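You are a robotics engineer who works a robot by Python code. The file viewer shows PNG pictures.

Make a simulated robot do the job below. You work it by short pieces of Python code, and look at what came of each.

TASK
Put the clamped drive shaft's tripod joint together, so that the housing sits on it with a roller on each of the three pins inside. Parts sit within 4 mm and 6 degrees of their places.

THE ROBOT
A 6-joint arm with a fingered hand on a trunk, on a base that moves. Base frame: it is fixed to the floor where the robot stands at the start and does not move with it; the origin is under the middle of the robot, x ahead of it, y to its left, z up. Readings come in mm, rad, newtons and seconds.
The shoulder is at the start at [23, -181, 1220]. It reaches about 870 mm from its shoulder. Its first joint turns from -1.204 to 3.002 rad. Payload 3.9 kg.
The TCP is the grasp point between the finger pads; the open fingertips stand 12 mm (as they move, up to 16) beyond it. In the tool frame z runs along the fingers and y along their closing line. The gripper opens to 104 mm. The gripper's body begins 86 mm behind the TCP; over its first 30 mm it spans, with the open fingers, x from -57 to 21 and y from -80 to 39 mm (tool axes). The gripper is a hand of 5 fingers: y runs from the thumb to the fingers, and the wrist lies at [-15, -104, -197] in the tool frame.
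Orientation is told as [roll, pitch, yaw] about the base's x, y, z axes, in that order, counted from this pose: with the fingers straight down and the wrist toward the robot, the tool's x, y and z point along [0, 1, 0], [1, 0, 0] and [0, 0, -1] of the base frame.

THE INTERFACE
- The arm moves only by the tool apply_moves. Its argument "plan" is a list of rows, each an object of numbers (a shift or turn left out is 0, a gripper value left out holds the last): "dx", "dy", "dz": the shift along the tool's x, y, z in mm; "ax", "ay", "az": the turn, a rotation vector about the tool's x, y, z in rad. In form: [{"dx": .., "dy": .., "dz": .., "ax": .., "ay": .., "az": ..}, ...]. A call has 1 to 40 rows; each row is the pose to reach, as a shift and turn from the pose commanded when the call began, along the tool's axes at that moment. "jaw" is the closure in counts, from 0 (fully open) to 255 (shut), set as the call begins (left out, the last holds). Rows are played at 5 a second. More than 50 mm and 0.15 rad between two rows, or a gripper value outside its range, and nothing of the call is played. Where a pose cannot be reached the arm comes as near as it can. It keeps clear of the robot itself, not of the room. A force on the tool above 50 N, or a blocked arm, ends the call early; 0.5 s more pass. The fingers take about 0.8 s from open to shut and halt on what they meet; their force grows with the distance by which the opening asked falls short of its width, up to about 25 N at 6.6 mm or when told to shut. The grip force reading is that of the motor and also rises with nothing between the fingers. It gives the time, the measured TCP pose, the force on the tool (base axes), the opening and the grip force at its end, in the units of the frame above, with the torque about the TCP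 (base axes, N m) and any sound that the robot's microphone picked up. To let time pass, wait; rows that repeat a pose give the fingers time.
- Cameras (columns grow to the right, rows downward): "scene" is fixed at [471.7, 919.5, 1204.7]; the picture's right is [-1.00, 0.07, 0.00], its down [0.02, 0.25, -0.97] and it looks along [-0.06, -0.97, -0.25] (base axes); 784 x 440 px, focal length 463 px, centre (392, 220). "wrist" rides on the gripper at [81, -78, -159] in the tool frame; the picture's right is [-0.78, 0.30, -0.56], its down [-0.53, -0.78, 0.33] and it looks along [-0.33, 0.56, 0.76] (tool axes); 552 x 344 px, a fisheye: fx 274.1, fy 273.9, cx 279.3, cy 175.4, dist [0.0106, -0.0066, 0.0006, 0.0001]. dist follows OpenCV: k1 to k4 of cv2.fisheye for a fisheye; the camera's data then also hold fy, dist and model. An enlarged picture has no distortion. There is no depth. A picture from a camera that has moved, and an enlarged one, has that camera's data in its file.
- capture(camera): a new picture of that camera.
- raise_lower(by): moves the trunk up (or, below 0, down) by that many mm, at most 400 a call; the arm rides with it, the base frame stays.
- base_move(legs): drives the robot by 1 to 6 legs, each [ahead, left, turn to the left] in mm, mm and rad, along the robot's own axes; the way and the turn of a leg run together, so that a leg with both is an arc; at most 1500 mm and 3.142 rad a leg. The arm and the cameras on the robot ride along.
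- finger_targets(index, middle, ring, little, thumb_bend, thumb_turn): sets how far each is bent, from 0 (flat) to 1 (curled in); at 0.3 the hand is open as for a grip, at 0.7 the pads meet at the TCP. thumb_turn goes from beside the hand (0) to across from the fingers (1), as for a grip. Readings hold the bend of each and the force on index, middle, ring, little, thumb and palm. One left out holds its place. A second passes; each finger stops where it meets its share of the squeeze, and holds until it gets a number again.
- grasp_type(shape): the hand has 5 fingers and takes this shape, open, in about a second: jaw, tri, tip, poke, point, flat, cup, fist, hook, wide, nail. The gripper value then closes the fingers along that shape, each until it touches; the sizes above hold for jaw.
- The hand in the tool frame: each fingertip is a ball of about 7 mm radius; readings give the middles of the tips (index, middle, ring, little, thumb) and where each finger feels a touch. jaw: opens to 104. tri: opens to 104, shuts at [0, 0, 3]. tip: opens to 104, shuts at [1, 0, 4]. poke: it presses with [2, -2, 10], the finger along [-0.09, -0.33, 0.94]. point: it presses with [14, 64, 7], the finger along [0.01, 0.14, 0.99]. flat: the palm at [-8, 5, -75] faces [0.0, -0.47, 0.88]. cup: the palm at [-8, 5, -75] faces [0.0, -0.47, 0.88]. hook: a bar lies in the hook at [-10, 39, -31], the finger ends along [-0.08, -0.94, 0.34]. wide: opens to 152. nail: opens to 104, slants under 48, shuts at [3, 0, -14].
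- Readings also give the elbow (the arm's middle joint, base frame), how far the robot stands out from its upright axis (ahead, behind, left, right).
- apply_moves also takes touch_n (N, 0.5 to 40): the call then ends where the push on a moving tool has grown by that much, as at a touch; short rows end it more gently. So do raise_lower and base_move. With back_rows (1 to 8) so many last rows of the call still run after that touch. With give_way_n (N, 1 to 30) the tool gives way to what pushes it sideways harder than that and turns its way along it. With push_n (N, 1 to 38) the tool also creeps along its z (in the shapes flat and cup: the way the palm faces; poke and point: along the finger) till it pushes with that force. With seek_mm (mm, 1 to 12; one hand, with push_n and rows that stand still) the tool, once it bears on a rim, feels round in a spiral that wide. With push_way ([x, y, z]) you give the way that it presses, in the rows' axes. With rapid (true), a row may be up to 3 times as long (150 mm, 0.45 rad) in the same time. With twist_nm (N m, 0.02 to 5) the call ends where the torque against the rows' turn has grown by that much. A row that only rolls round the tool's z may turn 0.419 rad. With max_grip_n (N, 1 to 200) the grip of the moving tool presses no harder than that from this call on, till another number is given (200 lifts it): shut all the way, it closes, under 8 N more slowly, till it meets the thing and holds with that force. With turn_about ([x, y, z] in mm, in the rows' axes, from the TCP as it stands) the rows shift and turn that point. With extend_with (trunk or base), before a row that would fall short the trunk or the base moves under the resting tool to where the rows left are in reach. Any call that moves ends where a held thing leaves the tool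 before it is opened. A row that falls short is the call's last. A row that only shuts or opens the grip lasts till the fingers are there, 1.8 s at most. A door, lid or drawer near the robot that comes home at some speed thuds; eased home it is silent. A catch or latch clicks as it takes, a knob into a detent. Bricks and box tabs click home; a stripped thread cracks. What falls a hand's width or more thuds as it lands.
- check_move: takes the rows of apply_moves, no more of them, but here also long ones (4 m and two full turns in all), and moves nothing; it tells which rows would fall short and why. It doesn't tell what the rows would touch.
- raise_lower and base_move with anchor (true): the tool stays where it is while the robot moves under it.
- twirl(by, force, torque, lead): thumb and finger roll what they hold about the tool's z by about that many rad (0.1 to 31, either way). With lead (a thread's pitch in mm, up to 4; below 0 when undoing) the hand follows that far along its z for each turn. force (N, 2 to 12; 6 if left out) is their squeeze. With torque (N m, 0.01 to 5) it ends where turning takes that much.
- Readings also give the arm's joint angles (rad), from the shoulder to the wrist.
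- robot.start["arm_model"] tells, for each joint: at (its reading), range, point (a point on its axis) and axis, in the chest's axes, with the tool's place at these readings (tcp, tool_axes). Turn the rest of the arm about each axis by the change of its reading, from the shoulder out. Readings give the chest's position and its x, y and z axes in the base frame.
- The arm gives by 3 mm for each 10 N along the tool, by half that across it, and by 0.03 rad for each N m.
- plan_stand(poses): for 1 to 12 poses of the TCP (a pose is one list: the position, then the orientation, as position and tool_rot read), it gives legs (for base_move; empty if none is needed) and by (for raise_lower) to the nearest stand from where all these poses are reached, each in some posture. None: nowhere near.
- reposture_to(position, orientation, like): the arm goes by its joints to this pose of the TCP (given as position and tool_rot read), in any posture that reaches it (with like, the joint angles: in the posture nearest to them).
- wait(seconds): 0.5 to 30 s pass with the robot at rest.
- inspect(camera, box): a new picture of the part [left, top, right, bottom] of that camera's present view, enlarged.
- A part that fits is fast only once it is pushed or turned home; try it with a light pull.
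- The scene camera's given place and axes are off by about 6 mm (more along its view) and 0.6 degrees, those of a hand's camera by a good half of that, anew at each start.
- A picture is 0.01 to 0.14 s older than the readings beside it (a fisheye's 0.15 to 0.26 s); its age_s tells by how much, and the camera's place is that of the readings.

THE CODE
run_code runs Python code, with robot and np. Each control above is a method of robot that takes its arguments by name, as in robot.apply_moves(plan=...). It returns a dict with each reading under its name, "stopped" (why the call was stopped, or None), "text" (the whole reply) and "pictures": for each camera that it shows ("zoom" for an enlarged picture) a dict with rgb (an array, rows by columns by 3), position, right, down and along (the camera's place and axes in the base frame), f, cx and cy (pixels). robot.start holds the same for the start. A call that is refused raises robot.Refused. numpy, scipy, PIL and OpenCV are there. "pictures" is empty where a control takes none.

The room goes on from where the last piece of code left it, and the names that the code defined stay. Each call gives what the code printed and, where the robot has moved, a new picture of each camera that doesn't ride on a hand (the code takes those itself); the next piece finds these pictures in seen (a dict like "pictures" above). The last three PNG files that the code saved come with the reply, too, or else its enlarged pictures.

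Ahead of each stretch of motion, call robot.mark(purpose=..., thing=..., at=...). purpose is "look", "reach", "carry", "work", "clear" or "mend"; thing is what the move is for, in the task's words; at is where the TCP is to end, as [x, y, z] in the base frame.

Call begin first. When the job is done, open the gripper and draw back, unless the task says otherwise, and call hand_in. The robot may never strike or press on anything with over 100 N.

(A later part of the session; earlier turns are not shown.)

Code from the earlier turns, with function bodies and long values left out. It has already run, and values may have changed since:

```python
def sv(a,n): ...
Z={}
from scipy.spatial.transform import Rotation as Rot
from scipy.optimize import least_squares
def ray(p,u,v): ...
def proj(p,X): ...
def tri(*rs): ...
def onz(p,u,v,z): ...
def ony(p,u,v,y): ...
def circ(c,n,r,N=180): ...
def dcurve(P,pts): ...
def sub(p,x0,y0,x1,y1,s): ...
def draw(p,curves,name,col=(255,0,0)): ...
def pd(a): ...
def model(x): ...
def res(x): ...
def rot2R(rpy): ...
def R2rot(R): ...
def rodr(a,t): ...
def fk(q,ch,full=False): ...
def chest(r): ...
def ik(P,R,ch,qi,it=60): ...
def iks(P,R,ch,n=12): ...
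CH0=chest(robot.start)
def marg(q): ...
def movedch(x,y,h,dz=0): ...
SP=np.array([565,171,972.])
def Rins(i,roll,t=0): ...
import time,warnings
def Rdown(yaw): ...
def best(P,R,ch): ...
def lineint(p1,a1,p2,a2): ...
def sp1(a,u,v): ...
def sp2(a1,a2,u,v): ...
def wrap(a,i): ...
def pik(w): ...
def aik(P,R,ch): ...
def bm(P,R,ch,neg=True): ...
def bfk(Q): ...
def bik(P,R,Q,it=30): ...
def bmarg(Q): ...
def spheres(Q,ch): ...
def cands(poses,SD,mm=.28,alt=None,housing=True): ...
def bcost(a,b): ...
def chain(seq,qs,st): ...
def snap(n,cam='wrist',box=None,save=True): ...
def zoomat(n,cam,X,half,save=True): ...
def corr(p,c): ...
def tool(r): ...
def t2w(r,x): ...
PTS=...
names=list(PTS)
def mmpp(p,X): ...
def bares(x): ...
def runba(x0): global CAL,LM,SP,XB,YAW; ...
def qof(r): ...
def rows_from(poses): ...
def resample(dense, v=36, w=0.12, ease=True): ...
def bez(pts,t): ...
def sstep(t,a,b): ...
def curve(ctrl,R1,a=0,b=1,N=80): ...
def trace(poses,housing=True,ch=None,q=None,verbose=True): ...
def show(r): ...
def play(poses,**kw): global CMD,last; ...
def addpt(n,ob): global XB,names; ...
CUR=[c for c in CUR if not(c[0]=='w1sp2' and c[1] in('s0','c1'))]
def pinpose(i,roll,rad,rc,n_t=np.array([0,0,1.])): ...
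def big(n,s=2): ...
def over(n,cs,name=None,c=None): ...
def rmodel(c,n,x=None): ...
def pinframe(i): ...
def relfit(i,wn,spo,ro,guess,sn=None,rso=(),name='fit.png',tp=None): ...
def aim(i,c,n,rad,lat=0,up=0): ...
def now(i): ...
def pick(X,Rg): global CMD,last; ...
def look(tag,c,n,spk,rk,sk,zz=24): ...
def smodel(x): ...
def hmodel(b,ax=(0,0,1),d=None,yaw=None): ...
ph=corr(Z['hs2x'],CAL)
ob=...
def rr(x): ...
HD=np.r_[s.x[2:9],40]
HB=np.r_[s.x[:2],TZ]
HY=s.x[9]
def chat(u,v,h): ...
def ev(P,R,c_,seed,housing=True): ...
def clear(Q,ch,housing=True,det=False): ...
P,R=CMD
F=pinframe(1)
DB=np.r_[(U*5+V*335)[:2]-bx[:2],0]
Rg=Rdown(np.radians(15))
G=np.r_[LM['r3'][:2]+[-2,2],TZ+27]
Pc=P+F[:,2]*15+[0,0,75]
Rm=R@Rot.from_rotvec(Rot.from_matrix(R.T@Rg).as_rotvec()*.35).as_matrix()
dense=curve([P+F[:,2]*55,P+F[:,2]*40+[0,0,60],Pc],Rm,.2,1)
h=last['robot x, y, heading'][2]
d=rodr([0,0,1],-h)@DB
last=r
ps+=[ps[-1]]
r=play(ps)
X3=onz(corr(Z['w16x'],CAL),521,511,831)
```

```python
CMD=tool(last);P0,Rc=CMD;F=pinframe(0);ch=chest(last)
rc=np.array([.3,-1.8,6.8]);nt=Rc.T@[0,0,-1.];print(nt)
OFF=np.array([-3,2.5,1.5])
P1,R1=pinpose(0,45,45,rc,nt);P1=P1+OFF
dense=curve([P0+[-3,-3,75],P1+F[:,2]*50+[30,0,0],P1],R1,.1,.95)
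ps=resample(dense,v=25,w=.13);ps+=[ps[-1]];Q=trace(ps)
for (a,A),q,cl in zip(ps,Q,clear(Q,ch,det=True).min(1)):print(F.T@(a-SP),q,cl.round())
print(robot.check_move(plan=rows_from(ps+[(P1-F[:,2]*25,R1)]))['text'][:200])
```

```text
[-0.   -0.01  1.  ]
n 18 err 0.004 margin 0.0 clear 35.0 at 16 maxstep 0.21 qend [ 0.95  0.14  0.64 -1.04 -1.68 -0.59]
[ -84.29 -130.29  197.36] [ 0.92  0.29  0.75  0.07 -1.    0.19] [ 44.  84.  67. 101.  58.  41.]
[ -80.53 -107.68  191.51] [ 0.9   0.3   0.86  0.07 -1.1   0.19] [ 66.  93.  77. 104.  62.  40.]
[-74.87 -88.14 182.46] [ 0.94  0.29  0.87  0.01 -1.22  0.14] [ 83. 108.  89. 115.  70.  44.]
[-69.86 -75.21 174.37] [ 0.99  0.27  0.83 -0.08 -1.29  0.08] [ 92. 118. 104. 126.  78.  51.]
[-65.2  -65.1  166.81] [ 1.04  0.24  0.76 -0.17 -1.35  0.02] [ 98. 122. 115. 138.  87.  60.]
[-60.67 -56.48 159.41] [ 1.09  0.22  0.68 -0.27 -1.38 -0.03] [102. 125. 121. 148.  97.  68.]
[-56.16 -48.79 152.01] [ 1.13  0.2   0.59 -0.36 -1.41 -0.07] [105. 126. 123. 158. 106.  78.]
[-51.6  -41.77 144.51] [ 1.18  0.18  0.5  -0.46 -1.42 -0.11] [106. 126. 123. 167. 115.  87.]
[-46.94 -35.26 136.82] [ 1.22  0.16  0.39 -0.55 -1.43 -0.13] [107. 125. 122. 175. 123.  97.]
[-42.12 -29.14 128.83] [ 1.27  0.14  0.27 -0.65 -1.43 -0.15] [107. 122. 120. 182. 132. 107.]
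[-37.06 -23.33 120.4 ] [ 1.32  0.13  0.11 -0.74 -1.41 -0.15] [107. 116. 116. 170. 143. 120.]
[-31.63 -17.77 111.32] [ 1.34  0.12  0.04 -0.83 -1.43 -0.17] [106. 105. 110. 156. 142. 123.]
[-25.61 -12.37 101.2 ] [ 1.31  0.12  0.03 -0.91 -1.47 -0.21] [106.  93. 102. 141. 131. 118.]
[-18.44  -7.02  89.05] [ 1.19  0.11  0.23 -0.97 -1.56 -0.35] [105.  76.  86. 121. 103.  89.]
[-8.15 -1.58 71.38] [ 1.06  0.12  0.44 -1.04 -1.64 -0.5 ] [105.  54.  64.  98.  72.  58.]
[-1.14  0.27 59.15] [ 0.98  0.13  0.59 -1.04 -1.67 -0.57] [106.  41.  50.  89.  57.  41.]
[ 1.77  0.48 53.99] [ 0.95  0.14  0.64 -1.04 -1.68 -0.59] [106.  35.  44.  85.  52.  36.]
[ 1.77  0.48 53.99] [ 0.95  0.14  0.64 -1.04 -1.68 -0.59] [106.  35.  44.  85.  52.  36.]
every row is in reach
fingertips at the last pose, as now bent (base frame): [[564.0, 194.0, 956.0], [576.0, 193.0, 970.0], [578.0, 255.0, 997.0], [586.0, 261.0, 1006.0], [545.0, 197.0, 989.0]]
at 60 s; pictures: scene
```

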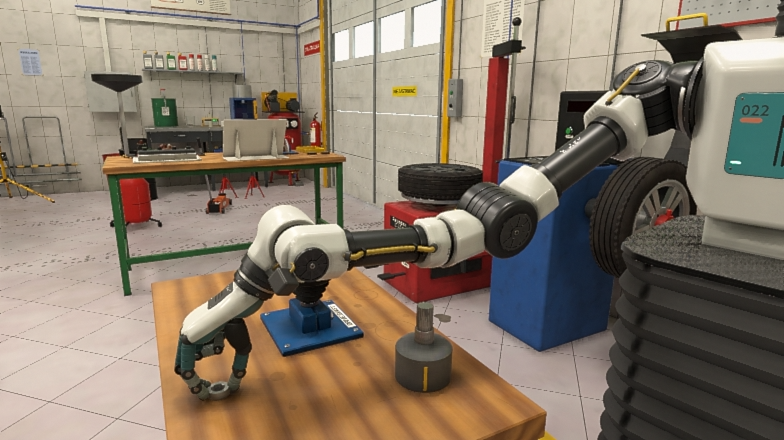

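```python
dense=curve([P0+[-15,-10,70],P1+F[:,2]*60+[-20,0,-8],P1],R1,.12,1)
ps=resample(dense,v=25,w=.13);ps+=[ps[-1]];Q=trace(ps)
for (a,A),q,cl in zip(ps,Q,clear(Q,ch,det=True).min(1)):print(F.T@(a-SP),q,cl.round())
print(robot.check_move(plan=rows_from(ps))['text'][:40])
assert bmarg(Q).min()>.25 and clear(Q,ch).min()>20
robot.mark(purpose='carry',thing='third roller',at=list(P1-F[:,2]*20.5))
r=play(ps)
rcT=rc-R1.T@OFF;ntT=-nt;c,n=now(0)
look('18',c,n,('k','e0','R1g','R1f','R2g'),'fi','fi')
```

```text
n 18 err 0.0001 margin 0.32 clear 32.0 at 2 maxstep 0.16 qend [ 0.95  0.14  0.64 -1.04 -1.68 -0.59]
[ -82.49 -130.86  196.31] [ 0.91  0.29  0.77  0.07 -1.01  0.19] [43. 82. 66. 99. 56. 39.]
[ -74.16 -110.14  189.27] [ 0.86  0.31  0.93  0.09 -1.12  0.2 ] [64. 88. 72. 97. 59. 33.]
[-63.54 -91.55 179.82] [ 0.86  0.3   1.    0.04 -1.25  0.17] [ 81.  97.  79. 102.  63.  32.]
[-53.94 -77.62 170.72] [ 0.89  0.28  1.01 -0.04 -1.35  0.11] [ 91. 106.  93. 109.  67.  34.]
[-46.03 -67.28 162.75] [ 0.92  0.26  0.98 -0.13 -1.43  0.04] [ 98. 110. 102. 115.  71.  37.]
[-38.95 -58.6  155.19] [ 0.95  0.23  0.94 -0.22 -1.49 -0.02] [102. 111. 107. 121.  75.  41.]
[-32.42 -50.93 147.77] [ 0.99  0.2   0.89 -0.31 -1.53 -0.08] [104. 112. 111. 127.  79.  46.]
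[-26.31 -43.95 140.34] [ 1.01  0.18  0.84 -0.4  -1.57 -0.14] [106. 112. 111. 131.  83.  50.]
[-20.56 -37.49 132.79] [ 1.03  0.16  0.78 -0.5  -1.59 -0.19] [107. 111. 109. 133.  86.  54.]
[-15.15 -31.42 125.01] [ 1.05  0.14  0.72 -0.59 -1.61 -0.24] [107. 109. 107. 134.  88.  57.]
[-10.08 -25.66 116.87] [ 1.05  0.12  0.67 -0.67 -1.63 -0.29] [107. 104. 103. 133.  88.  58.]
[ -5.39 -20.13 108.18] [ 1.05  0.11  0.63 -0.76 -1.65 -0.35] [106.  94.  99. 130.  86.  58.]
[ -1.15 -14.75  98.64] [ 1.04  0.11  0.6  -0.84 -1.66 -0.4 ] [106.  83.  93. 125.  81.  56.]
[ 2.41 -9.42 87.57] [ 1.02  0.1   0.59 -0.93 -1.67 -0.46] [105.  70.  80. 116.  74.  51.]
[ 4.52 -3.84 72.78] [ 0.99  0.11  0.6  -1.01 -1.68 -0.53] [105.  53.  63.  97.  64.  43.]
[ 3.32 -0.46 59.56] [ 0.96  0.13  0.63 -1.04 -1.68 -0.58] [106.  40.  49.  87.  55.  37.]
[ 1.77  0.48 53.99] [ 0.95  0.14  0.64 -1.04 -1.68 -0.59] [106.  35.  44.  85.  52.  36.]
[ 1.77  0.48 53.99] [ 0.95  0.14  0.64 -1.04 -1.68 -0.59] [106.  35.  44.  85.  52.  36.]
every row is in reach
fingertips at the 
{'clock': 63.3, 'position': [563.4, 223.2, 974.6], 'tool_rot': [-1.563, 0.786, -0.094], 'contact_force': [0.0, -0.1, -0.7], 'wrist_torque': [-0.02, -0.01, 0.0], 'gripper_width': 18.4, 'finger_force': 16.5, 'finger forces': [9.2, 5.7, 0.0, 0.0, 13.4, 0.1], 'stopped': None}
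[[9.2, 15.5, 3.4], [-9.0, 14.4, 4.1]] [-1.2, -18.7, 3.1] [0.941, 0.134, 0.0, 0.672, -1.04, -1.693, -0.613]
[]
est lat,up,rad [-1.    0.24 45.17] tilt [ 0.01 -0.01]
at 63 s; pictures: scene, w18x.png, s18x.png
```

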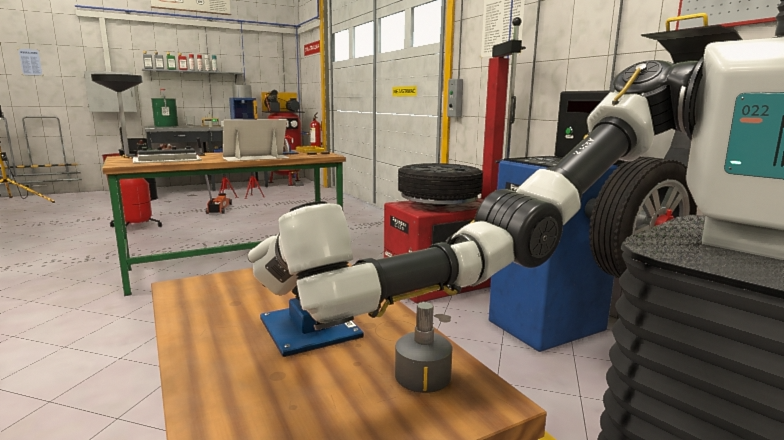

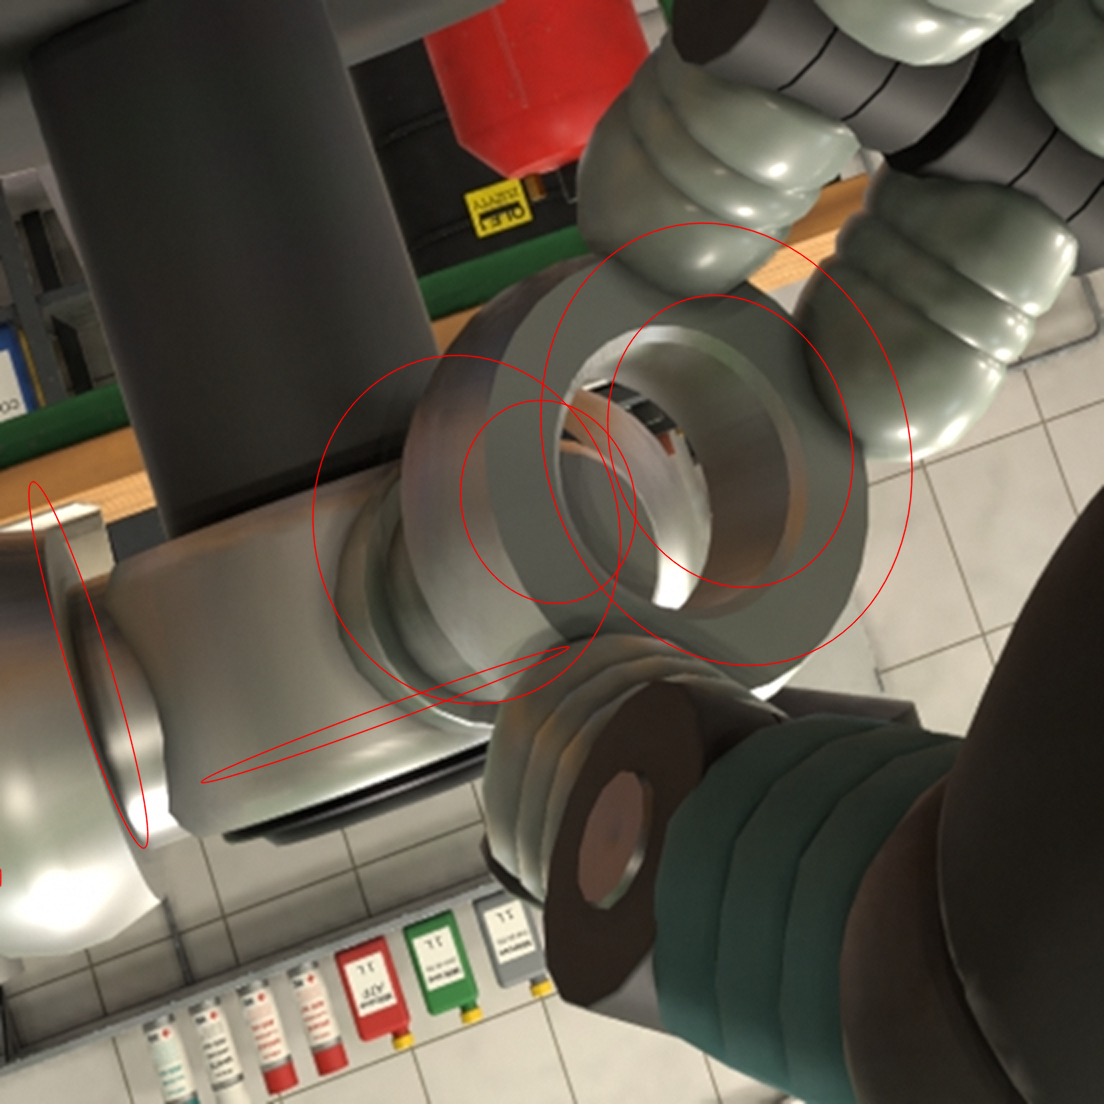

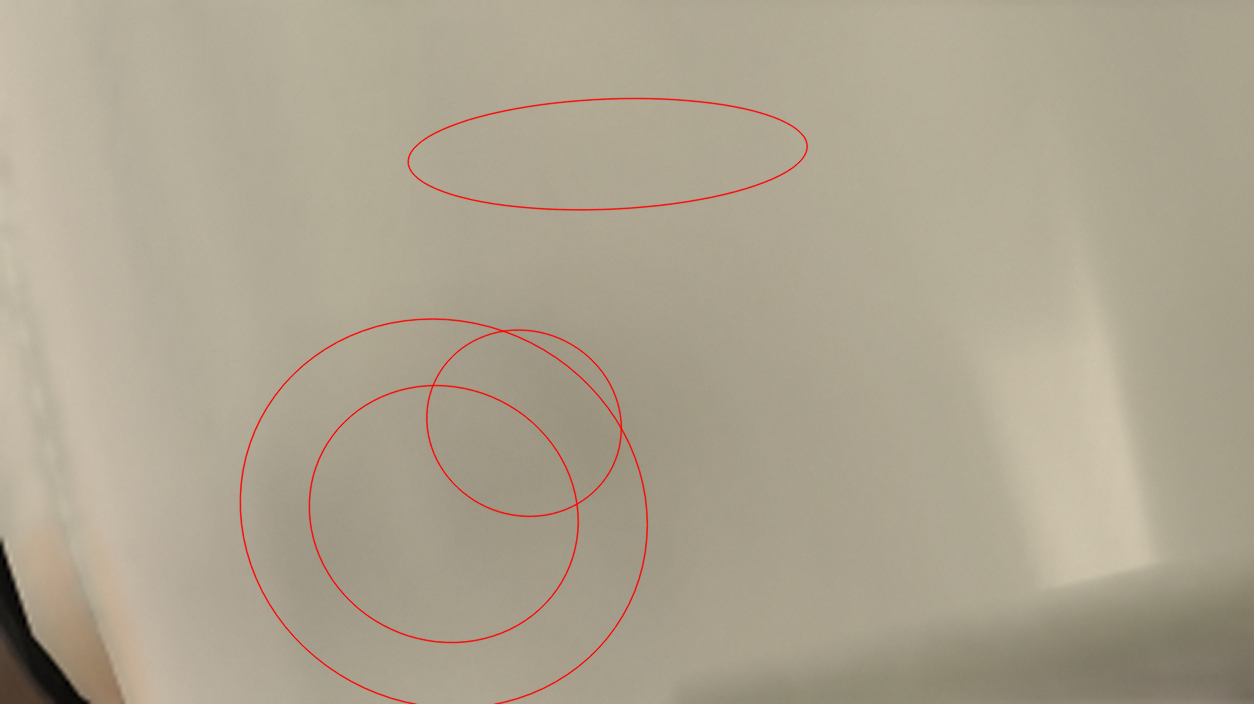

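```python
def smod2(x):
    cx,cy,cz,yaw,Le,re,rp,Ls,rs,ht,rt,ch,hk,rk=x; c=np.array([cx,cy,cz])
    def get(k):
        if k=='t': return circ(c+[0,0,ht],[0,0,1],rt,60)
        if k=='k': return circ(c+[0,0,hk],[0,0,1],rk,60)
        i=int(k[1]);n=pd(yaw+i*2*np.pi/3)
        if k[0]=='R': return rmodel(c+n*(Ls+5.55)-[0,0,.2],n)[k[2]]
        L,r_={'e':(Le,re),'c':(Le-ch,rp),'b':(Ls,rp),'s':(Ls,rs)}[k[0]];return circ(c+n*L,n,r_,60)
    return get
CUR2=list(CUR)+[('w5x',k,v) for k,v in {'k':[(270,372),(121,690),(140,733)],'t':[(245,402),(268,440),(150,690),(230,590)],'s2':[(337,570),(440,695),(375,650)],'b2':[(358,540),(440,662)],'c1':[(78,915)],'c0':[(340,259),(425,300)],'s1':[(112,790),(330,899),(220,865)]}.items()]
CUR2+=[('w12x',k,v) for k,v in {'e1':[(677,520),(660,460),(655,600)],'c1':[(685,530),(672,580),(640,432)],'R2g':[(55,606),(277,915)],'R2f':[(20,880),(135,1020)],'s2':[(92,660),(248,876)]}.items()]
CUR2+=[('w18x',k,v) for k,v in {'c0':[(600,455),(640,500),(658,560),(655,590)],'R1g':[(45,537),(160,902)],'k':[(225,836)],'t':[(274,843)],'b0':[(385,590),(420,675)],'s1':[(68,592),(143,848)]}.items()]
SHF=[('sp2',294,400),('sp2',483,400),('w12x',0,330),('w12x',170,575),('w12x',165,0),('w12x',425,375),('w18x',35,100),('w18x',160,520),('w18x',327,0),('w18x',435,345)]
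HELD={'w5x':({'f':[(545,490),(575,360),(610,655),(900,650),(820,310)],'i':[(725,349),(868,520),(760,645),(820,620)],'j':[(725,365),(850,510),(750,633)],'h':[(660,396),(738,442),(772,540),(760,600)]},'s5x',{'g':[(218,370),(375,157),(315,521),(260,240),(470,240),(240,470)],'q':[(262,365),(358,218),(330,465)],'j':[(325,300),(300,380)]}),
'w12x':({'f':[(497,500),(530,350),(878,520),(850,640),(790,325)],'i':[(680,354),(817,520),(715,648),(564,490)],'j':[(680,371),(797,520)],'h':[(640,411),(690,455),(722,560),(705,620)]},'s12x',{'g':[(700,170),(786,400),(745,547),(755,240),(660,240),(695,510)],'q':[(708,234),(764,380),(733,484),(683,270)]}),
'w18x':({'f':[(487,460),(520,335),(520,590),(868,510),(845,610),(785,310)],'i':[(665,325),(805,490),(715,617),(555,460)],'j':[(665,342),(788,490)],'h':[(612,381),(680,425),(711,520),(695,590)]},None,None)}
PTS['r3'].append(('w16x',521,511));PTS['r2'].append(('w9bx',552,540))
HOB=[('hs2x',k,v) for _,k,v in ob if _ is ph]+[('hs','b',[(385,409),(330,400)]),('whsx','u',[(246,738),(842,205),(810,190),(460,462),(640,290)]),('whsx','b',[(30,400),(150,155),(270,8)]),('whsx','n1',[(558,770),(757,608)]),('whsx','s',[(718,977),(898,848)]),('whsx','y2',[(68,360),(225,603)]),('whsx','y1',[(703,5),(776,117)])]
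GRP={'w0z':0,'w1r':1,'w1r3':1,'w1sp':1,'w1sp2':1,'w2a':2,'w2b':2,'w5x':3,'w9bx':4,'w12x':5,'whsx':6,'w16x':7,'w18x':8}
def circum(st):
    T=np.array(st['fingertips'])[[0,1,4]];A=2*(T[1:,:2]-T[0,:2]);b=(T[1:,:2]**2).sum(1)-(T[0,:2]**2).sum();return np.linalg.solve(A,b)
def unpack(x):
    k=26+3*len(names);d={'cal':x[:12],'sp':x[12:26],'lm':dict(zip(names,x[26:k].reshape(-1,3))),'rsh':x[k],'h':x[k+1:k+11]};k+=11
    d['held']=dict(zip(HELD,x[k:k+5*len(HELD)].reshape(-1,5)));k+=5*len(HELD);d['g']=x[k:].reshape(-1,6);return d
def camof(a,d):
    p=corr(Z[a],d['cal'])
    if a in GRP:
        g=d['g'][GRP[a]];P=np.array(Z[a]['state']['position']) if 'state' in Z[a] else np.array(robot.start['position']);D=Rot.from_rotvec(g[3:]/1000).as_matrix()
        p['position']=P+g[:3]+D@(p['position']-P)
        for k in('right','down','along'):p[k]=D@p[k]
    return p
def heldpose(a,d):
    P,R=tool(Z[a]['state']);g=d['g'][GRP[a]];P=P+g[:3];R=Rot.from_rotvec(g[3:]/1000).as_matrix()@R;y=d['held'][a];n=-R@np.r_[y[3:]/100,1];return P+R@y[:3],n/np.linalg.norm(n)
def ba2(x,lab=False):
    d=unpack(x);C={};o=[];L=[]
    def cam(a):
        if a not in C:C[a]=camof(a,d)
        return C[a]
    def add(l,v): o.append(np.atleast_1d(v));L.append(l)
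    add('cal',d['cal']/np.array([4,4,6,7,7,7,2.5,2.5,2.5,4,4,4]));X=d['lm'];c=d['sp'][:3]
    sg=np.tile([.5,.5,.5,2.5,2.5,2.5],(len(d['g']),1));sg[[3,4],:3]=1.5;add('g',(d['g']/sg).ravel())
    for n in names:
        for a,u,v in PTS[n]: p=cam(a); add((n,a),(proj(p,X[n])[0]-[u,v])*mmpp(p,X[n])/.3)
    m=smod2(d['sp'])
    for a,k,v in CUR2: p=cam(a); add((a,k),dcurve(proj(p,m(k)),v)*mmpp(p,c)/.2)
    for a,u,v in SHF:
        o_,r_=ray(cam(a),u,v);e=np.cross(r_,[0,0,1.]);add((a,'shaft'),(abs((c-o_)@e)/np.linalg.norm(e)-d['rsh'])/.15)
    h=d['h'];hb=np.r_[h[:2],X['r2'][2]-11];hm=hmodel(hb,d=np.r_[h[2:9],40],yaw=h[9])
    for a,k,v in HOB: p=cam(a); add((a,k),dcurve(proj(p,hm[k]),v)*mmpp(p,hb)/.35)
    for a,(wo,sn,so) in HELD.items():
        cc,n=heldpose(a,d);rm=rmodel(cc,n);p=cam(a)
        for k,v in wo.items(): add((a,'held',k),dcurve(proj(p,rm[k]),v)*mmpp(p,cc)/.12)
        if sn:
            p=cam(sn)
            for k,v in so.items(): add((sn,'held',k),dcurve(proj(p,rm[k]),v)*mmpp(p,cc)/.15)
        add((a,'tips'),(d['held'][a][:3]-np.r_[circum(Z[a]['state']),7.3])/[1.5,1,1])
    add('z',[(X['r1'][2]-X['r2'][2])/.1,(X['r1'][2]-X['r3'][2])/.1,(X['r1'][2]-X['r1b'][2])/.1,(X['r1'][2]-831)/1.]+[(X['A'][2]-X[k][2])/.1 for k in 'BCD'])
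    add('mid',(np.mean([X[k] for k in 'ABCD'],0)[:2]-c[:2])/.5);add('ch',(d['sp'][11]-1.1)/.2)
    return list(zip(L,o)) if lab else np.concatenate(o)
x0=np.r_[XB,11.9,HB[:2],HD[:7],HY,np.tile([0,-1.8,7,0,0],3),np.zeros(54)]
t0=time.time();s=least_squares(ba2,x0,loss='soft_l1',x_scale='jac',max_nfev=25);print(time.time()-t0,s.cost)
def report(s):
    d=unpack(s.x);print('cal',d['cal'],'\nsp',d['sp'],np.degrees(d['sp'][3]),d['rsh'],'\nh',d['h'],np.degrees(d['h'][9]),'\n',d['held'],'\n',d['g'],d['lm']['r2'])
    for l,v in ba2(s.x,True):
        if np.abs(v).max()>2.2:print(l,v.round(1))
    return d
D2=report(s);X2=s.x
def rel(a,i,d):
    cc,n=heldpose(a,d);nn=pd(d['sp'][3]+i*2*np.pi/3);F=np.c_[np.cross([0,0,1.],nn),[0,0,1.],nn];return np.r_[F.T@(cc-d['sp'][:3]),np.degrees(F.T@n)[:2]]
Cov=np.linalg.inv(s.jac.T@s.jac)
for a,i in [('w5x',2),('w12x',1),('w18x',0)]:
    f0=rel(a,i,D2);J=np.array([(rel(a,i,unpack(X2+np.eye(len(X2))[k]*1e-4))-f0)/1e-4 for k in range(len(X2))]).T;print(a,f0,'+-',np.sqrt(np.diag(J@Cov@J.T)))
m=smod2(D2['sp']);rm=rmodel(*heldpose('w18x',D2));draw(camof('w18x',D2),[m(k) for k in('c0','e0','s0','b0','R1g','k','t','s1','R2m')]+[rm[k] for k in 'fih'],'fit.png')
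```

```text
25.21761393547058 106.30822861436884
cal [  0.42  -0.04  -4.69   5.24   9.78  -8.86   0.42  -1.79  -3.46   2.91  -1.6  -10.51] 
sp [556.71 172.43 974.97   1.47  30.11   6.67   7.88  18.94   9.71  12.38  10.84   1.19  10.5   13.97] 84.39598714367219 11.370125881584297 
h [378.92 329.41  40.89  48.41  57.88  13.77  76.97  11.83 110.87   1.5 ] 85.97869549574274 
 {'w5x': array([ 1.36, -2.32,  7.2 , -3.12, -0.59]), 'w12x': array([ 2.1 , -1.77,  8.58, -3.99, -0.4 ]), 'w18x': array([ 3.62, -0.8 ,  8.11, -3.41, -1.13])} 
 [[-0.02 -0.12 -0.08 -1.29  0.37 -0.29]
 [-0.25  0.82 -0.49  1.18  0.35 -1.8 ]
 [ 0.71  0.71  0.19  0.44  0.03 -0.75]
 [ 0.41  1.09  0.02 -0.41 -1.16 -3.97]
 [ 2.71  0.5   1.1   0.02 -0.05 -0.  ]
 [ 0.12 -0.52  0.1  -2.86 -7.2  -2.56]
 [ 0.17 -0.36  0.3  -2.92  0.82  0.32]
 [-0.61 -0.36 -0.12 -0.12  0.15  0.04]
 [-0.21  0.06 -0.28 -0.17  3.06 -1.49]] [671.8   89.72 831.82]
cal [ 0.1 -0.  -0.8  0.7  1.4 -1.3  0.2 -0.7 -1.4  0.7 -0.4 -2.6]
g [-0.  -0.2 -0.2 -0.5  0.1 -0.1 -0.5  1.6 -1.   0.5  0.1 -0.7  1.4  1.4  0.4  0.2  0.  -0.3  0.3  0.7  0.  -0.2 -0.5 -1.6  1.8  0.3  0.7  0.  -0.
 -0.   0.2 -1.   0.2 -1.1 -2.9 -1.   0.3 -0.7  0.6 -1.2  0.3  0.1 -1.2 -0.7 -0.2 -0.   0.1  0.  -0.4  0.1 -0.6 -0.1  1.2 -0.6]
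('B', 's0') [-0.8 -2.3 -0.7 -2.6]
('w1sp2', 'k') [-0.4  0.8 -0.8  0.3  5.6 -1.8]
('w12x', 'c1') [-1.  -3.  -0.4]
('w12x', 'R2f') [ 3.8 -1. ]
('w12x', 'shaft') [-3.2]
('w12x', 'shaft') [3.9]
('hs2x', 'u') [ 0.3 -0.1  0.6  0.9 -2.3  0.7  2.5]
('whsx', 'u') [ 0.1 -0.3  0.9 -2.8  1.4]
('w5x', 'held', 'f') [-0.3 -0.6  1.1  2.2 -0.2]
('w12x', 'held', 'h') [ 0.5 -1.2  0.3  2.5]
('w18x', 'held', 'f') [-0.5 -1.5  2.3 -0.3  1.  -0.4]
w5x [-2.81 -0.98 49.22  0.02  1.58] +- [0.26 0.14 0.26 0.4  0.42]
w12x [ 1.58  0.34 38.76 -0.21 -1.13] +- [0.25 0.15 0.19 0.4  0.59]
w18x [ 1.67 -2.67 43.12  0.75 -1.55] +- [0.65 0.19 0.97 0.56 0.7 ]
at 63 s; pictures: fit.png
```

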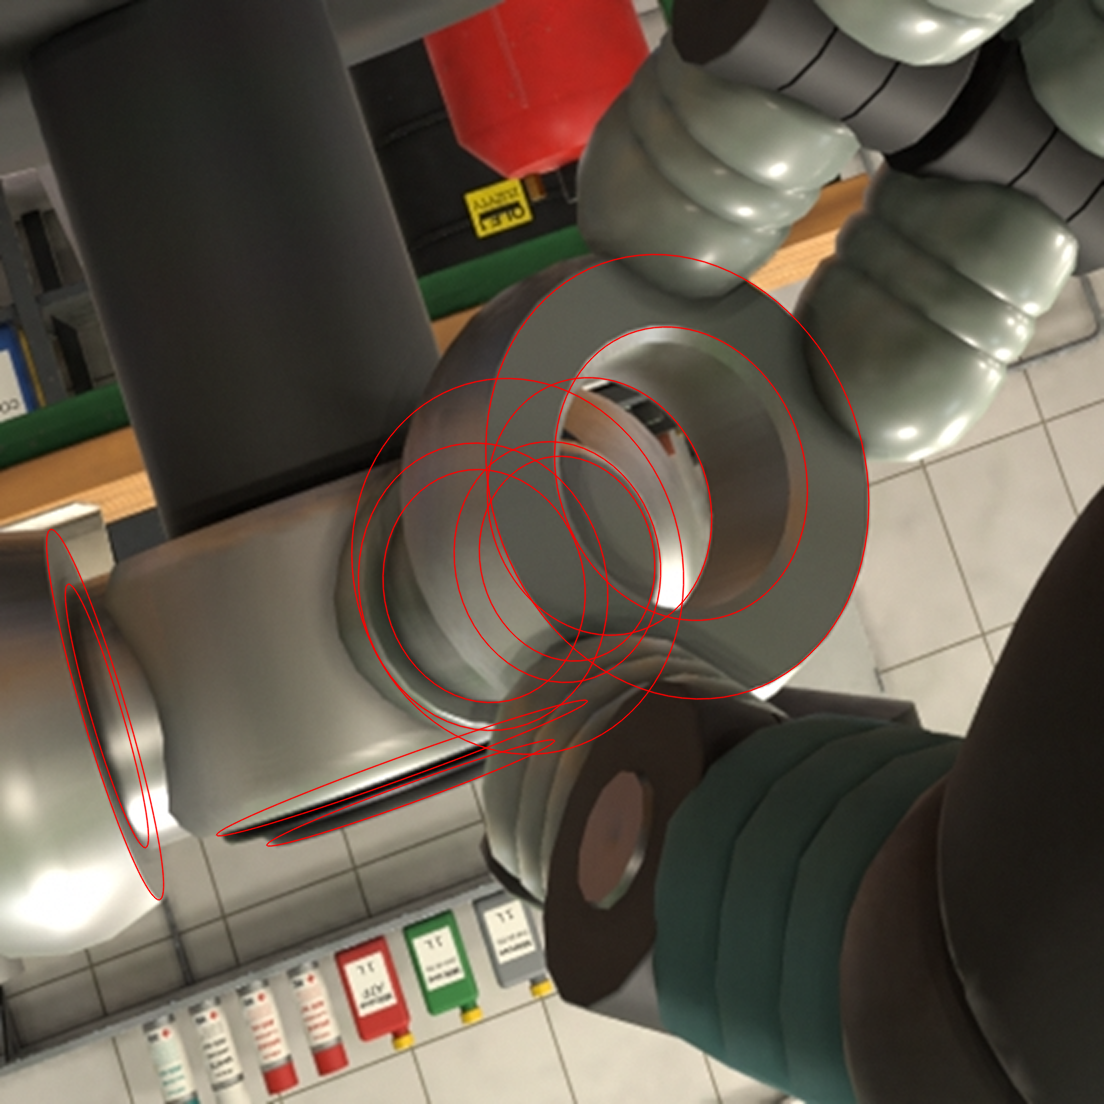

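```python
XB=X2[:26+3*len(names)].copy();CAL=D2['cal'];SP=D2['sp'][:3].copy();YAW=D2['sp'][3];LM=D2['lm'];sm=smodel(XB[12:26]);F=pinframe(0)
HB=np.r_[D2['h'][:2],LM['r2'][2]-11];HY=D2['h'][9];HD=np.r_[D2['h'][2:9],40];HS=HB.copy()
c,n=heldpose('w18x',D2);CMD=tool(last);rcT=CMD[1].T@(c-CMD[0]);ntT=CMD[1].T@n
P1,R1=aim(0,c,n,38,up=-.5)
r=play([(P1,R1)]*3);c,n=now(0)
zoomat('w19','wrist',t2w(last,[0,0,22]),44,False);big('w19')
GRP['w19x']=8;rm=rmodel(c,n)
draw(camof('w19x',D2),[m(k) for k in('c0','b0','R1g','k','t','s1')]+[rm[k] for k in 'fih'],'fit.png')
```

```text
{'clock': 64.1, 'position': [564.5, 217.4, 977.0], 'tool_rot': [-1.528, 0.791, -0.085], 'contact_force': [0.8, 0.2, 0.1], 'wrist_torque': [0.0, -0.03, 0.0], 'gripper_width': 18.4, 'finger_force': 16.1, 'finger forces': [9.1, 5.7, 0.1, 0.0, 13.5, 0.0], 'stopped': None}
[[9.2, 15.5, 3.4], [-9.0, 14.4, 4.1]] [-1.2, -18.7, 3.1] [0.946, 0.147, 0.0, 0.689, -1.011, -1.705, -0.616]
[]
est lat,up,rad [ 0.15 -0.45 37.57] tilt [-0.16 -0.13]
at 64 s; pictures: scene, fit.png
```

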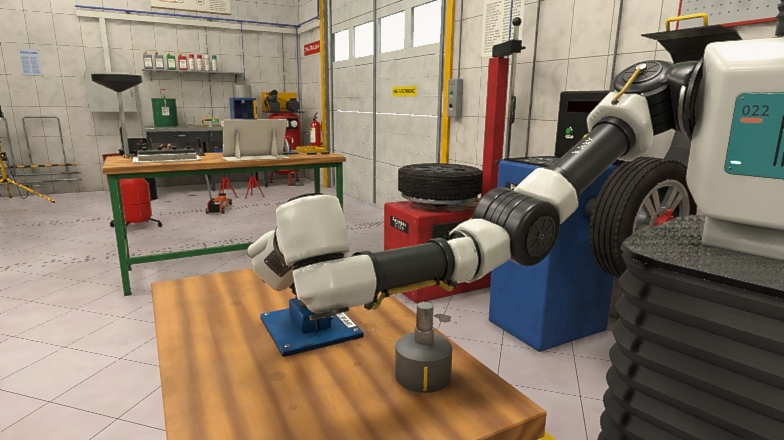

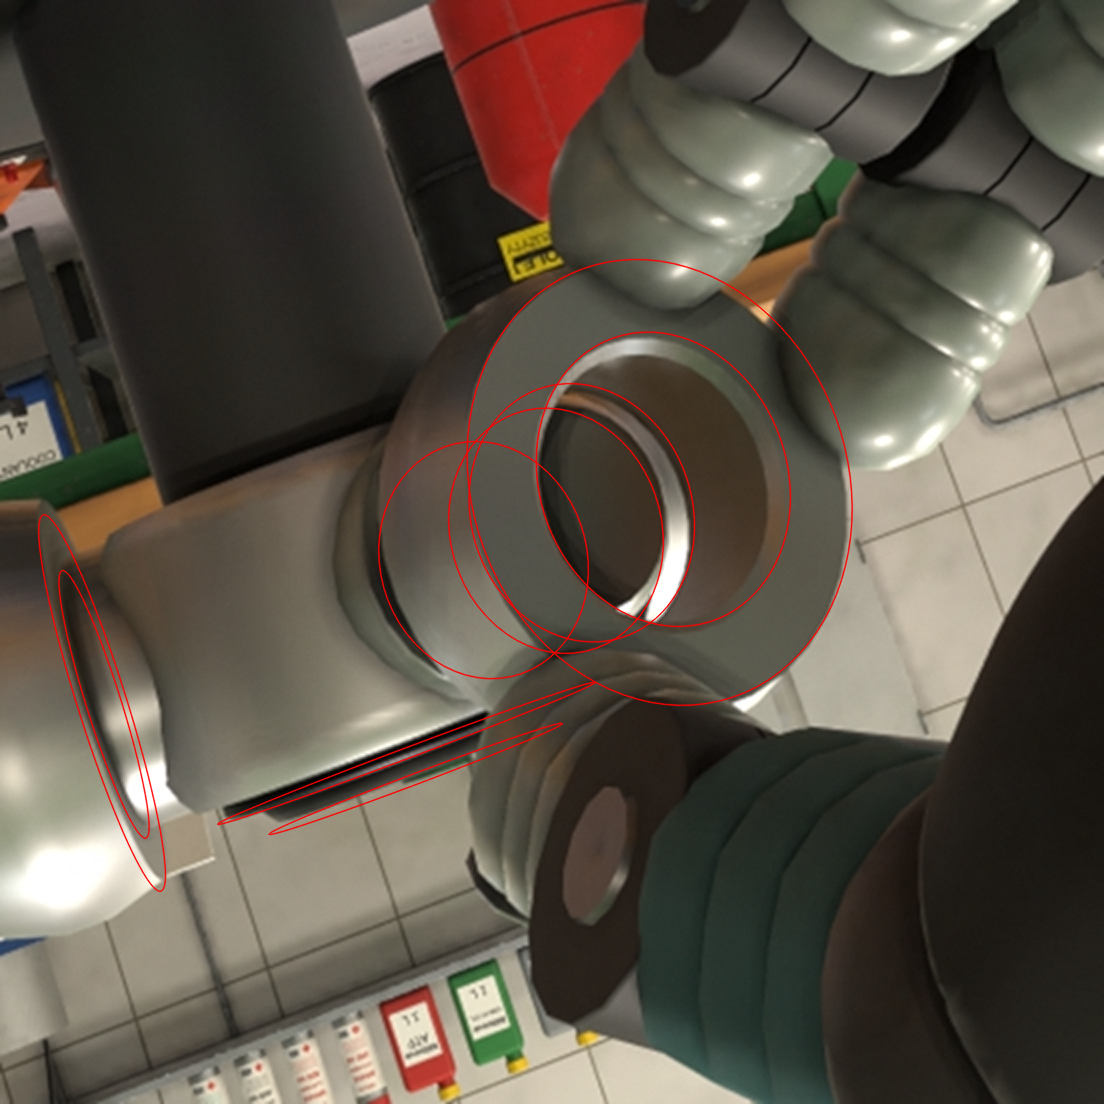

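```python
CMD=tool(last);P,R=CMD
robot.mark(purpose='work',thing='third roller',at=list(P-F[:,2]*13.2))
ps=[(P+F@[-.1,-.3,-d],R) for d in [1.5,3,4.5,6.5,9,11.5,13.5,15,16.5,18]]
r=play(ps,touch_n=6);c,n=now(0);print('F along',F.T@r['contact_force'])
zoomat('w20','wrist',t2w(last,[0,0,15]),44);None
```

```text
{'clock': 66.5, 'position': [562.4, 206.1, 975.8], 'tool_rot': [-1.526, 0.791, -0.082], 'contact_force': [1.1, 2.3, 0.4], 'wrist_torque': [0.01, 0.01, 0.03], 'gripper_width': 18.8, 'finger_force': 16.3, 'finger forces': [11.4, 6.9, 0.0, 0.0, 15.3, 0.0], 'stopped': "stopped in row 10: the force on the tool changed by as much as was asked; the commanded pose now lies on the row's line, as far along as the tool got"}
[[9.2, 15.5, 3.4], [-9.2, 13.7, 2.9]] [1.4, -18.9, 3.1] [0.913, 0.166, 0.0, 0.747, -0.997, -1.707, -0.642]
[]
est lat,up,rad [ 1.12 -1.66 26.12] tilt [-0.07 -0.05]
F along [-0.87  0.4   2.4 ]
at 67 s; pictures: scene, w20.png
```

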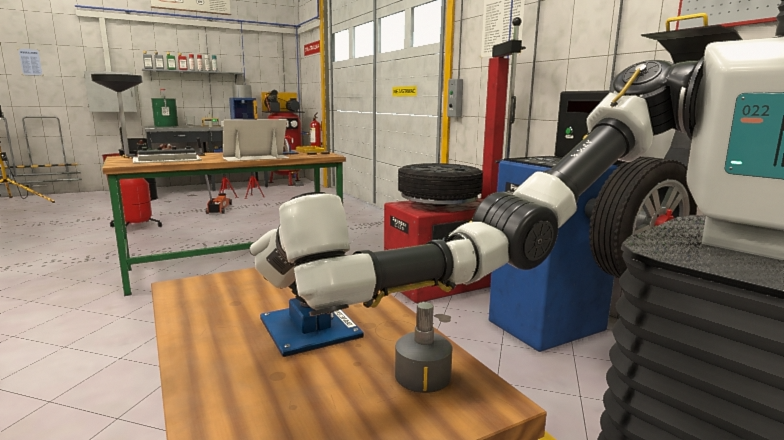

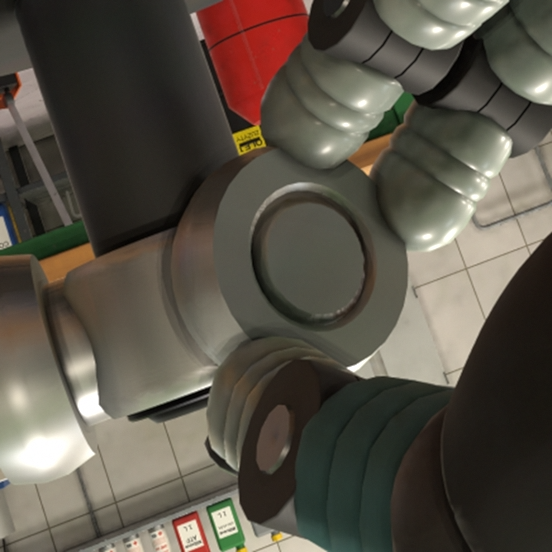

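```python
ch=chest(last)
def sig(q):
    p,R_,ps_,axs=fk(q,CH0,True);return np.linalg.svd(np.vstack([np.cross(axs,p-ps_).T/300,axs.T]),compute_uv=False)[-1]
print(HB,np.degrees([HY,YAW]),last['robot x, y, heading'])
for dz in [0,120]:
  c_=(ch[0]+[0,0,dz],ch[1])
  for yw in [20,30,40,50,60,70,85]:
    o=[]
    for X,sd_ in [(HB+[0,0,90],[.1,.5,2.2,.5,-1.5,.2]),(HB+[0,0,275],[.3,1,2.2,1,-1.5,.2]),(SP+[0,0,120],[.6,1,1.7,1.2,-1.6,.1]),(SP+[0,0,60],[.5,1,1.7,1.2,-1.6,.1])]:
        q,m_,cl=ev(X,Rdown(np.radians(yw)),c_,sd_,False);o.append('%s m%.2f s%.2f c%d'%(q,m_,sig(q),cl[-1]))
    print(dz,yw);print('\n'.join('      '+x for x in o))
```

```text
[378.92 329.41 820.82] [85.98 84.4 ] [-139.7, 304.0, 0.632]
0 20
      [ 0.18  0.17  2.25 -0.02 -1.76  0.31] m0.25 s0.24 c-44
      [ 0.8   0.17  2.34 -0.01 -2.01  0.2 ] m-1.00 s0.19 c0
      [ 0.54  1.16  1.82  0.97 -1.58  0.46] m0.43 s0.12 c135
      [ 0.29  1.24  1.85  0.99 -1.34  0.54] m0.67 s0.09 c139
0 30
      [ 0.15  0.3   2.28  0.19 -1.72  0.27] m0.24 s0.21 c-13
      [ 0.72  0.39  2.4   0.47 -2.01  0.43] m-1.00 s0.14 c0
      [ 0.52  1.22  1.78  1.13 -1.49  0.29] m0.51 s0.11 c142
      [ 0.26  1.32  1.81  1.15 -1.23  0.36] m0.70 s0.07 c147
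0 40
      [ 0.11  0.44  2.29  0.4  -1.65  0.24] m0.23 s0.20 c17
      [ 0.65  0.6   2.39  0.8  -2.01  0.5 ] m-1.00 s0.13 c0
      [ 0.56  1.22  1.72  1.25 -1.48  0.09] m0.53 s0.12 c143
      [ 0.3   1.31  1.75  1.29 -1.23  0.12] m0.76 s0.09 c147
0 50
      [ 0.09  0.58  2.28  0.61 -1.55  0.17] m0.23 s0.19 c45
      [ 0.6   0.78  2.37  1.03 -1.96  0.47] m0.05 s0.12 c94
      [ 0.63  1.19  1.65  1.33 -1.54 -0.13] m0.47 s0.14 c141
      [ 0.39  1.25  1.67  1.38 -1.31 -0.13] m0.70 s0.12 c142
0 60
      [ 0.08  0.69  2.26  0.79 -1.47  0.07] m0.26 s0.19 c64
      [ 0.58  0.91  2.34  1.21 -1.8   0.35] m0.18 s0.13 c107
      [ 0.72  1.13  1.56  1.37 -1.63 -0.34] m0.38 s0.16 c138
      [ 0.5   1.18  1.58  1.43 -1.43 -0.36] m0.58 s0.15 c137
0 70
      [ 0.1   0.77  2.22  0.96 -1.42 -0.08] m0.30 s0.19 c74
      [ 0.58  0.97  2.28  1.35 -1.72  0.19] m0.23 s0.14 c115
      [ 0.82  1.06  1.45  1.39 -1.75 -0.54] m0.26 s0.18 c136
      [ 0.62  1.11  1.48  1.45 -1.57 -0.58] m0.44 s0.17 c132
0 85
      [ 0.16  0.81  2.13  1.18 -1.45 -0.36] m0.38 s0.21 c80
      [ 0.63  0.96  2.18  1.52 -1.74 -0.07] m0.27 s0.17 c116
      [ 0.99  0.96  1.27  1.35 -1.95 -0.83] m0.06 s0.19 c136
      [ 0.8   0.99  1.3   1.42 -1.8  -0.88] m0.21 s0.19 c128
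120 20
      [-0.01  0.12  2.02 -0.08 -1.34  0.32] m0.50 s0.36 c-55
      [ 0.35  0.19  2.32  0.01 -1.99  0.29] m0.01 s0.19 c-40
      [ 0.17  1.18  1.83  0.89 -1.22  0.55] m0.69 s0.12 c128
      [ 0.13  1.04  1.76  0.77 -1.17  0.49] m0.75 s0.18 c110
120 30
      [-0.03  0.21  2.04  0.09 -1.32  0.2 ] m0.48 s0.35 c-33
      [ 0.31  0.34  2.35  0.27 -1.94  0.32] m0.07 s0.16 c-3
      [ 0.14  1.25  1.79  1.06 -1.12  0.35] m0.72 s0.10 c137
      [ 0.12  1.1   1.73  0.94 -1.09  0.28] m0.78 s0.17 c117
120 40
      [-0.04  0.29  2.05  0.27 -1.3   0.08] m0.47 s0.33 c-13
      [ 0.26  0.52  2.37  0.53 -1.83  0.34] m0.15 s0.15 c35
      [ 0.18  1.26  1.74  1.22 -1.11  0.1 ] m0.78 s0.11 c139
      [ 0.14  1.12  1.68  1.11 -1.07  0.04] m0.83 s0.17 c120
120 50
      [-0.04  0.38  2.04  0.44 -1.28 -0.06] m0.47 s0.32 c4
      [ 0.22  0.7   2.36  0.75 -1.67  0.31] m0.15 s0.14 c68
      [ 0.26  1.22  1.66  1.34 -1.17 -0.16] m0.84 s0.13 c135
      [ 0.21  1.11  1.61  1.25 -1.11 -0.22] m0.89 s0.18 c120
120 60
      [-0.02  0.46  2.02  0.61 -1.27 -0.21] m0.49 s0.32 c20
      [ 0.2   0.84  2.33  0.95 -1.54  0.21] m0.18 s0.14 c85
      [ 0.36  1.16  1.57  1.42 -1.29 -0.41] m0.72 s0.16 c130
      [ 0.3   1.08  1.52  1.36 -1.22 -0.48] m0.79 s0.19 c118
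120 70
      [ 0.    0.51  1.99  0.78 -1.29 -0.37] m0.52 s0.32 c32
      [ 0.21  0.92  2.28  1.11 -1.46  0.05] m0.23 s0.14 c95
      [ 0.48  1.09  1.47  1.45 -1.44 -0.63] m0.57 s0.18 c125
      [ 0.41  1.03  1.42  1.41 -1.35 -0.71] m0.65 s0.20 c115
120 85
      [ 0.07  0.56  1.92  0.98 -1.36 -0.64] m0.60 s0.33 c42
      [ 0.27  0.93  2.19  1.32 -1.49 -0.23] m0.32 s0.17 c98
      [ 0.67  0.98  1.29  1.42 -1.68 -0.95] m0.33 s0.19 c120
      [ 0.59  0.94  1.23  1.39 -1.58 -1.04] m0.42 s0.20 c111
at 67 s; pictures: none, as the robot has not moved
```

```python
CMD=tool(last);P,R=CMD
Rg=Rdown(np.radians(65));G=HB+[0,0,135]
best_=[]
for c2 in [np.array([520,330,1040.]),np.array([500,300,1060.]),np.array([540,340,1020.])]:
  for a,b in [(.12,.85),(.2,.95),(.1,.7)]:
    dense=curve([P+F[:,2]*75,c2,G+[15,0,90],G],Rg,a,b)
    ps=resample(dense,v=32,w=.14);print(c2,a,b,end=' ');Q=trace(ps);print('    ',clear(Q,ch,det=True).min((0,1)).round(),min(sig(q) for q in Q).round(2))
```

```text
[ 520.  330. 1040.] 0.12 0.85 n 17 err 0.2094 margin 0.0 clear 14.0 at 9 maxstep 0.3 qend [ 0.16  0.84  2.29  0.98 -1.47  0.1 ]
     [109.  32.  39.  92.  49.  14.] 0.15
[ 520.  330. 1040.] 0.2 0.95 n 17 err 0.2921 margin 0.0 clear 2.0 at 10 maxstep 0.33 qend [ 0.16  0.84  2.29  0.98 -1.47  0.1 ]
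     [109.  32.  39.  92.  49.   2.] 0.15
[ 520.  330. 1040.] 0.1 0.7 n 18 err 0.1189 margin 0.0 clear 24.0 at 8 maxstep 0.27 qend [ 0.16  0.84  2.29  0.98 -1.47  0.1 ]
     [109.  32.  39.  92.  49.  24.] 0.15
[ 500.  300. 1060.] 0.12 0.85 n 17 err 0.2692 margin 0.0 clear 15.0 at 8 maxstep 0.31 qend [ 0.16  0.84  2.29  0.98 -1.47  0.1 ]
     [110.  32.  39.  92.  49.  15.] 0.14
[ 500.  300. 1060.] 0.2 0.95 n 17 err 0.3457 margin 0.0 clear 5.0 at 10 maxstep 0.31 qend [ 0.16  0.84  2.29  0.98 -1.47  0.1 ]
     [110.  32.  39.  92.  49.   5.] 0.15
[ 500.  300. 1060.] 0.1 0.7 n 18 err 0.1715 margin 0.0 clear 23.0 at 7 maxstep 0.28 qend [ 0.16  0.84  2.29  0.98 -1.47  0.1 ]
     [110.  32.  39.  92.  49.  23.] 0.14
[ 540.  340. 1020.] 0.12 0.85 n 17 err 0.1664 margin 0.0 clear 14.0 at 9 maxstep 0.28 qend [ 0.16  0.84  2.29  0.98 -1.47  0.1 ]
     [109.  32.  39.  92.  49.  14.] 0.15
[ 540.  340. 1020.] 0.2 0.95 n 17 err 0.2493 margin 0.0 clear 1.0 at 10 maxstep 0.33 qend [ 0.16  0.84  2.29  0.98 -1.47  0.1 ]
     [109.  32.  39.  92.  49.   1.] 0.15
[ 540.  340. 1020.] 0.1 0.7 n 18 err 0.0716 margin 0.0 clear 24.0 at 8 maxstep 0.26 qend [ 0.16  0.84  2.29  0.98 -1.47  0.1 ]
     [109.  32.  39.  92.  49.  24.] 0.15
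at 67 s; pictures: none, as the robot has not moved
```

```python
def jcurve(qs,ch,N=120): return [fk(bez(qs,t),ch) for t in np.linspace(0,1,N)]
qa,_=ik(P,R,ch,qof(last));qb,_=ik(P+F[:,2]*75,R,ch,qa);qe_,_=ik(G,Rg,ch,[.16,.84,2.29,.98,-1.47,.1]);qd,_=ik(G+[10,0,60],Rg,ch,qe_)
print(qa,qb,qd,qe_)
qm=(qb+qd)/2+[.1,.1,-.05,0,0.05,0]
dense=jcurve([qa,qb,qb,qm,qd,qe_],ch);ps=resample(dense,v=32,w=.14);ps+=[ps[-1]];Q=trace(ps)
for (a,A),q,cl in zip(ps,Q,clear(Q,ch,det=True).min(1)):print(a,F.T@(a-SP),q,cl.round())
print(robot.check_move(plan=rows_from(ps))['text'][:100])
```

```text
[ 0.93  0.17  0.71 -0.99 -1.69 -0.63] [ 1.29  0.06  0.03 -1.05 -1.58 -0.28] [ 0.32  0.92  2.29  1.13 -1.56  0.17] [ 0.16  0.84  2.29  0.98 -1.47  0.1 ]
n 24 err 0.0001 margin 0.22 clear 1.0 at 8 maxstep 0.25 qend [ 0.16  0.84  2.29  0.98 -1.47  0.1 ]
[567.8  218.6  974.96] [-6.53 -0.   47.03] [ 0.98  0.15  0.6  -1.   -1.67 -0.57] [108.  33.  40.  94.  58.  43.]
[577.9  244.41 972.74] [-14.06  -2.23  73.7 ] [ 1.13  0.12  0.35 -0.99 -1.62 -0.42] [109.  60.  69. 115.  87.  74.]
[583.49 238.16 962.51] [-20.24 -12.46  68.02] [ 1.16  0.15  0.33 -0.9  -1.6  -0.33] [104.  59.  68. 126.  94.  82.]
[588.72 225.43 951.26] [-26.68 -23.71  55.87] [ 1.15  0.19  0.38 -0.8  -1.59 -0.28] [ 99.  52.  58. 133.  93.  80.]
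[594.61 212.41 941.01] [-33.82 -33.96  43.48] [ 1.12  0.23  0.46 -0.69 -1.58 -0.25] [ 95.  46.  46. 142.  90.  76.]
[601.37 200.38 932.84] [-41.72 -42.13  32.17] [ 1.08  0.28  0.56 -0.58 -1.57 -0.21] [ 93.  41.  31. 138.  87.  71.]
[608.92 190.03 927.67] [-50.24 -47.3   22.61] [ 1.04  0.33  0.66 -0.46 -1.56 -0.18] [ 94.  38.  18. 135.  87.  67.]
[616.85 182.06 926.4 ] [-58.91 -48.57  15.46] [ 0.99  0.38  0.79 -0.33 -1.56 -0.15] [ 99.  39.   7. 133.  90.  64.]
[624.24 177.45 929.79] [-66.71 -45.18  11.58] [ 0.93  0.43  0.92 -0.2  -1.55 -0.12] [109.  45.   1. 135.  97.  64.]
[629.41 177.57 938.24] [-71.85 -36.73  12.21] [ 0.87  0.49  1.07 -0.05 -1.55 -0.09] [124.  54.   3. 140. 109.  65.]
[629.84 184.05 951.18] [-71.65 -23.79  18.7 ] [ 0.79  0.55  1.23  0.1  -1.55 -0.05] [142.  65.  12. 149. 124.  69.]
[622.62 197.88 966.48] [-63.11  -8.49  31.76] [ 0.72  0.61  1.39  0.26 -1.54 -0.02] [162.  77.  25. 162. 143.  75.]
[606.36 217.67 980.43] [-44.99   5.46  49.87] [ 0.64  0.66  1.55  0.4  -1.54  0.01] [167.  89.  37. 176. 161.  81.]
[585.29 237.54 989.29] [-22.08  14.32  67.58] [ 0.57  0.71  1.68  0.52 -1.53  0.03] [173.  98.  45. 189. 177.  85.]
[561.67 255.92 994.02] [ 3.22 19.05 83.57] [ 0.52  0.74  1.79  0.62 -1.53  0.05] [179. 104.  54. 198. 175.  86.]
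[536.36 272.54 995.64] [30.02 20.67 97.64] [ 0.46  0.77  1.89  0.7  -1.53  0.07] [185. 109.  63. 186. 158.  86.]
[509.86 287.23 994.75] [ 57.84  19.78 109.67] [ 0.41  0.8   1.97  0.78 -1.52  0.08] [191. 115.  74. 174. 141.  87.]
[482.51 299.99 991.85] [ 86.3   16.88 119.7 ] [ 0.37  0.82  2.05  0.84 -1.52  0.09] [193. 122.  89. 156. 126.  88.]
[454.58 310.82 987.16] [115.16  12.2  127.75] [ 0.32  0.83  2.13  0.9  -1.51  0.1 ] [188. 132. 106. 140. 107.  88.]
[426.34 319.7  980.6 ] [144.13   5.64 133.83] [ 0.27  0.85  2.19  0.95 -1.51  0.11] [181. 144. 126. 126.  86.  88.]
[398.34 326.55 971.26] [172.66  -3.71 137.91] [ 0.22  0.85  2.25  0.99 -1.5   0.11] [172. 157. 144. 114.  67.  88.]
[382.97 329.24 962.1 ] [188.22 -12.87 139.09] [ 0.18  0.85  2.28  0.99 -1.48  0.1 ] [162. 163. 152. 104.  55.  86.]
[378.92 329.41 955.82] [192.27 -19.14 138.87] [ 0.16  0.84  2.29  0.98 -1.47  0.1 ] [156. 163. 153.  98.  49.  85.]
[378.92 329.41 955.82] [192.27 -19.14 138.87] [ 0.16  0.84  2.29  0.98 -1.47  0.1 ] [156. 163. 153.  98.  49.  85.]
every row is in reach
fingertips at the last pose, as now bent (base frame): [[377.0, 348.0, 952.0],
at 67 s; pictures: scene
```

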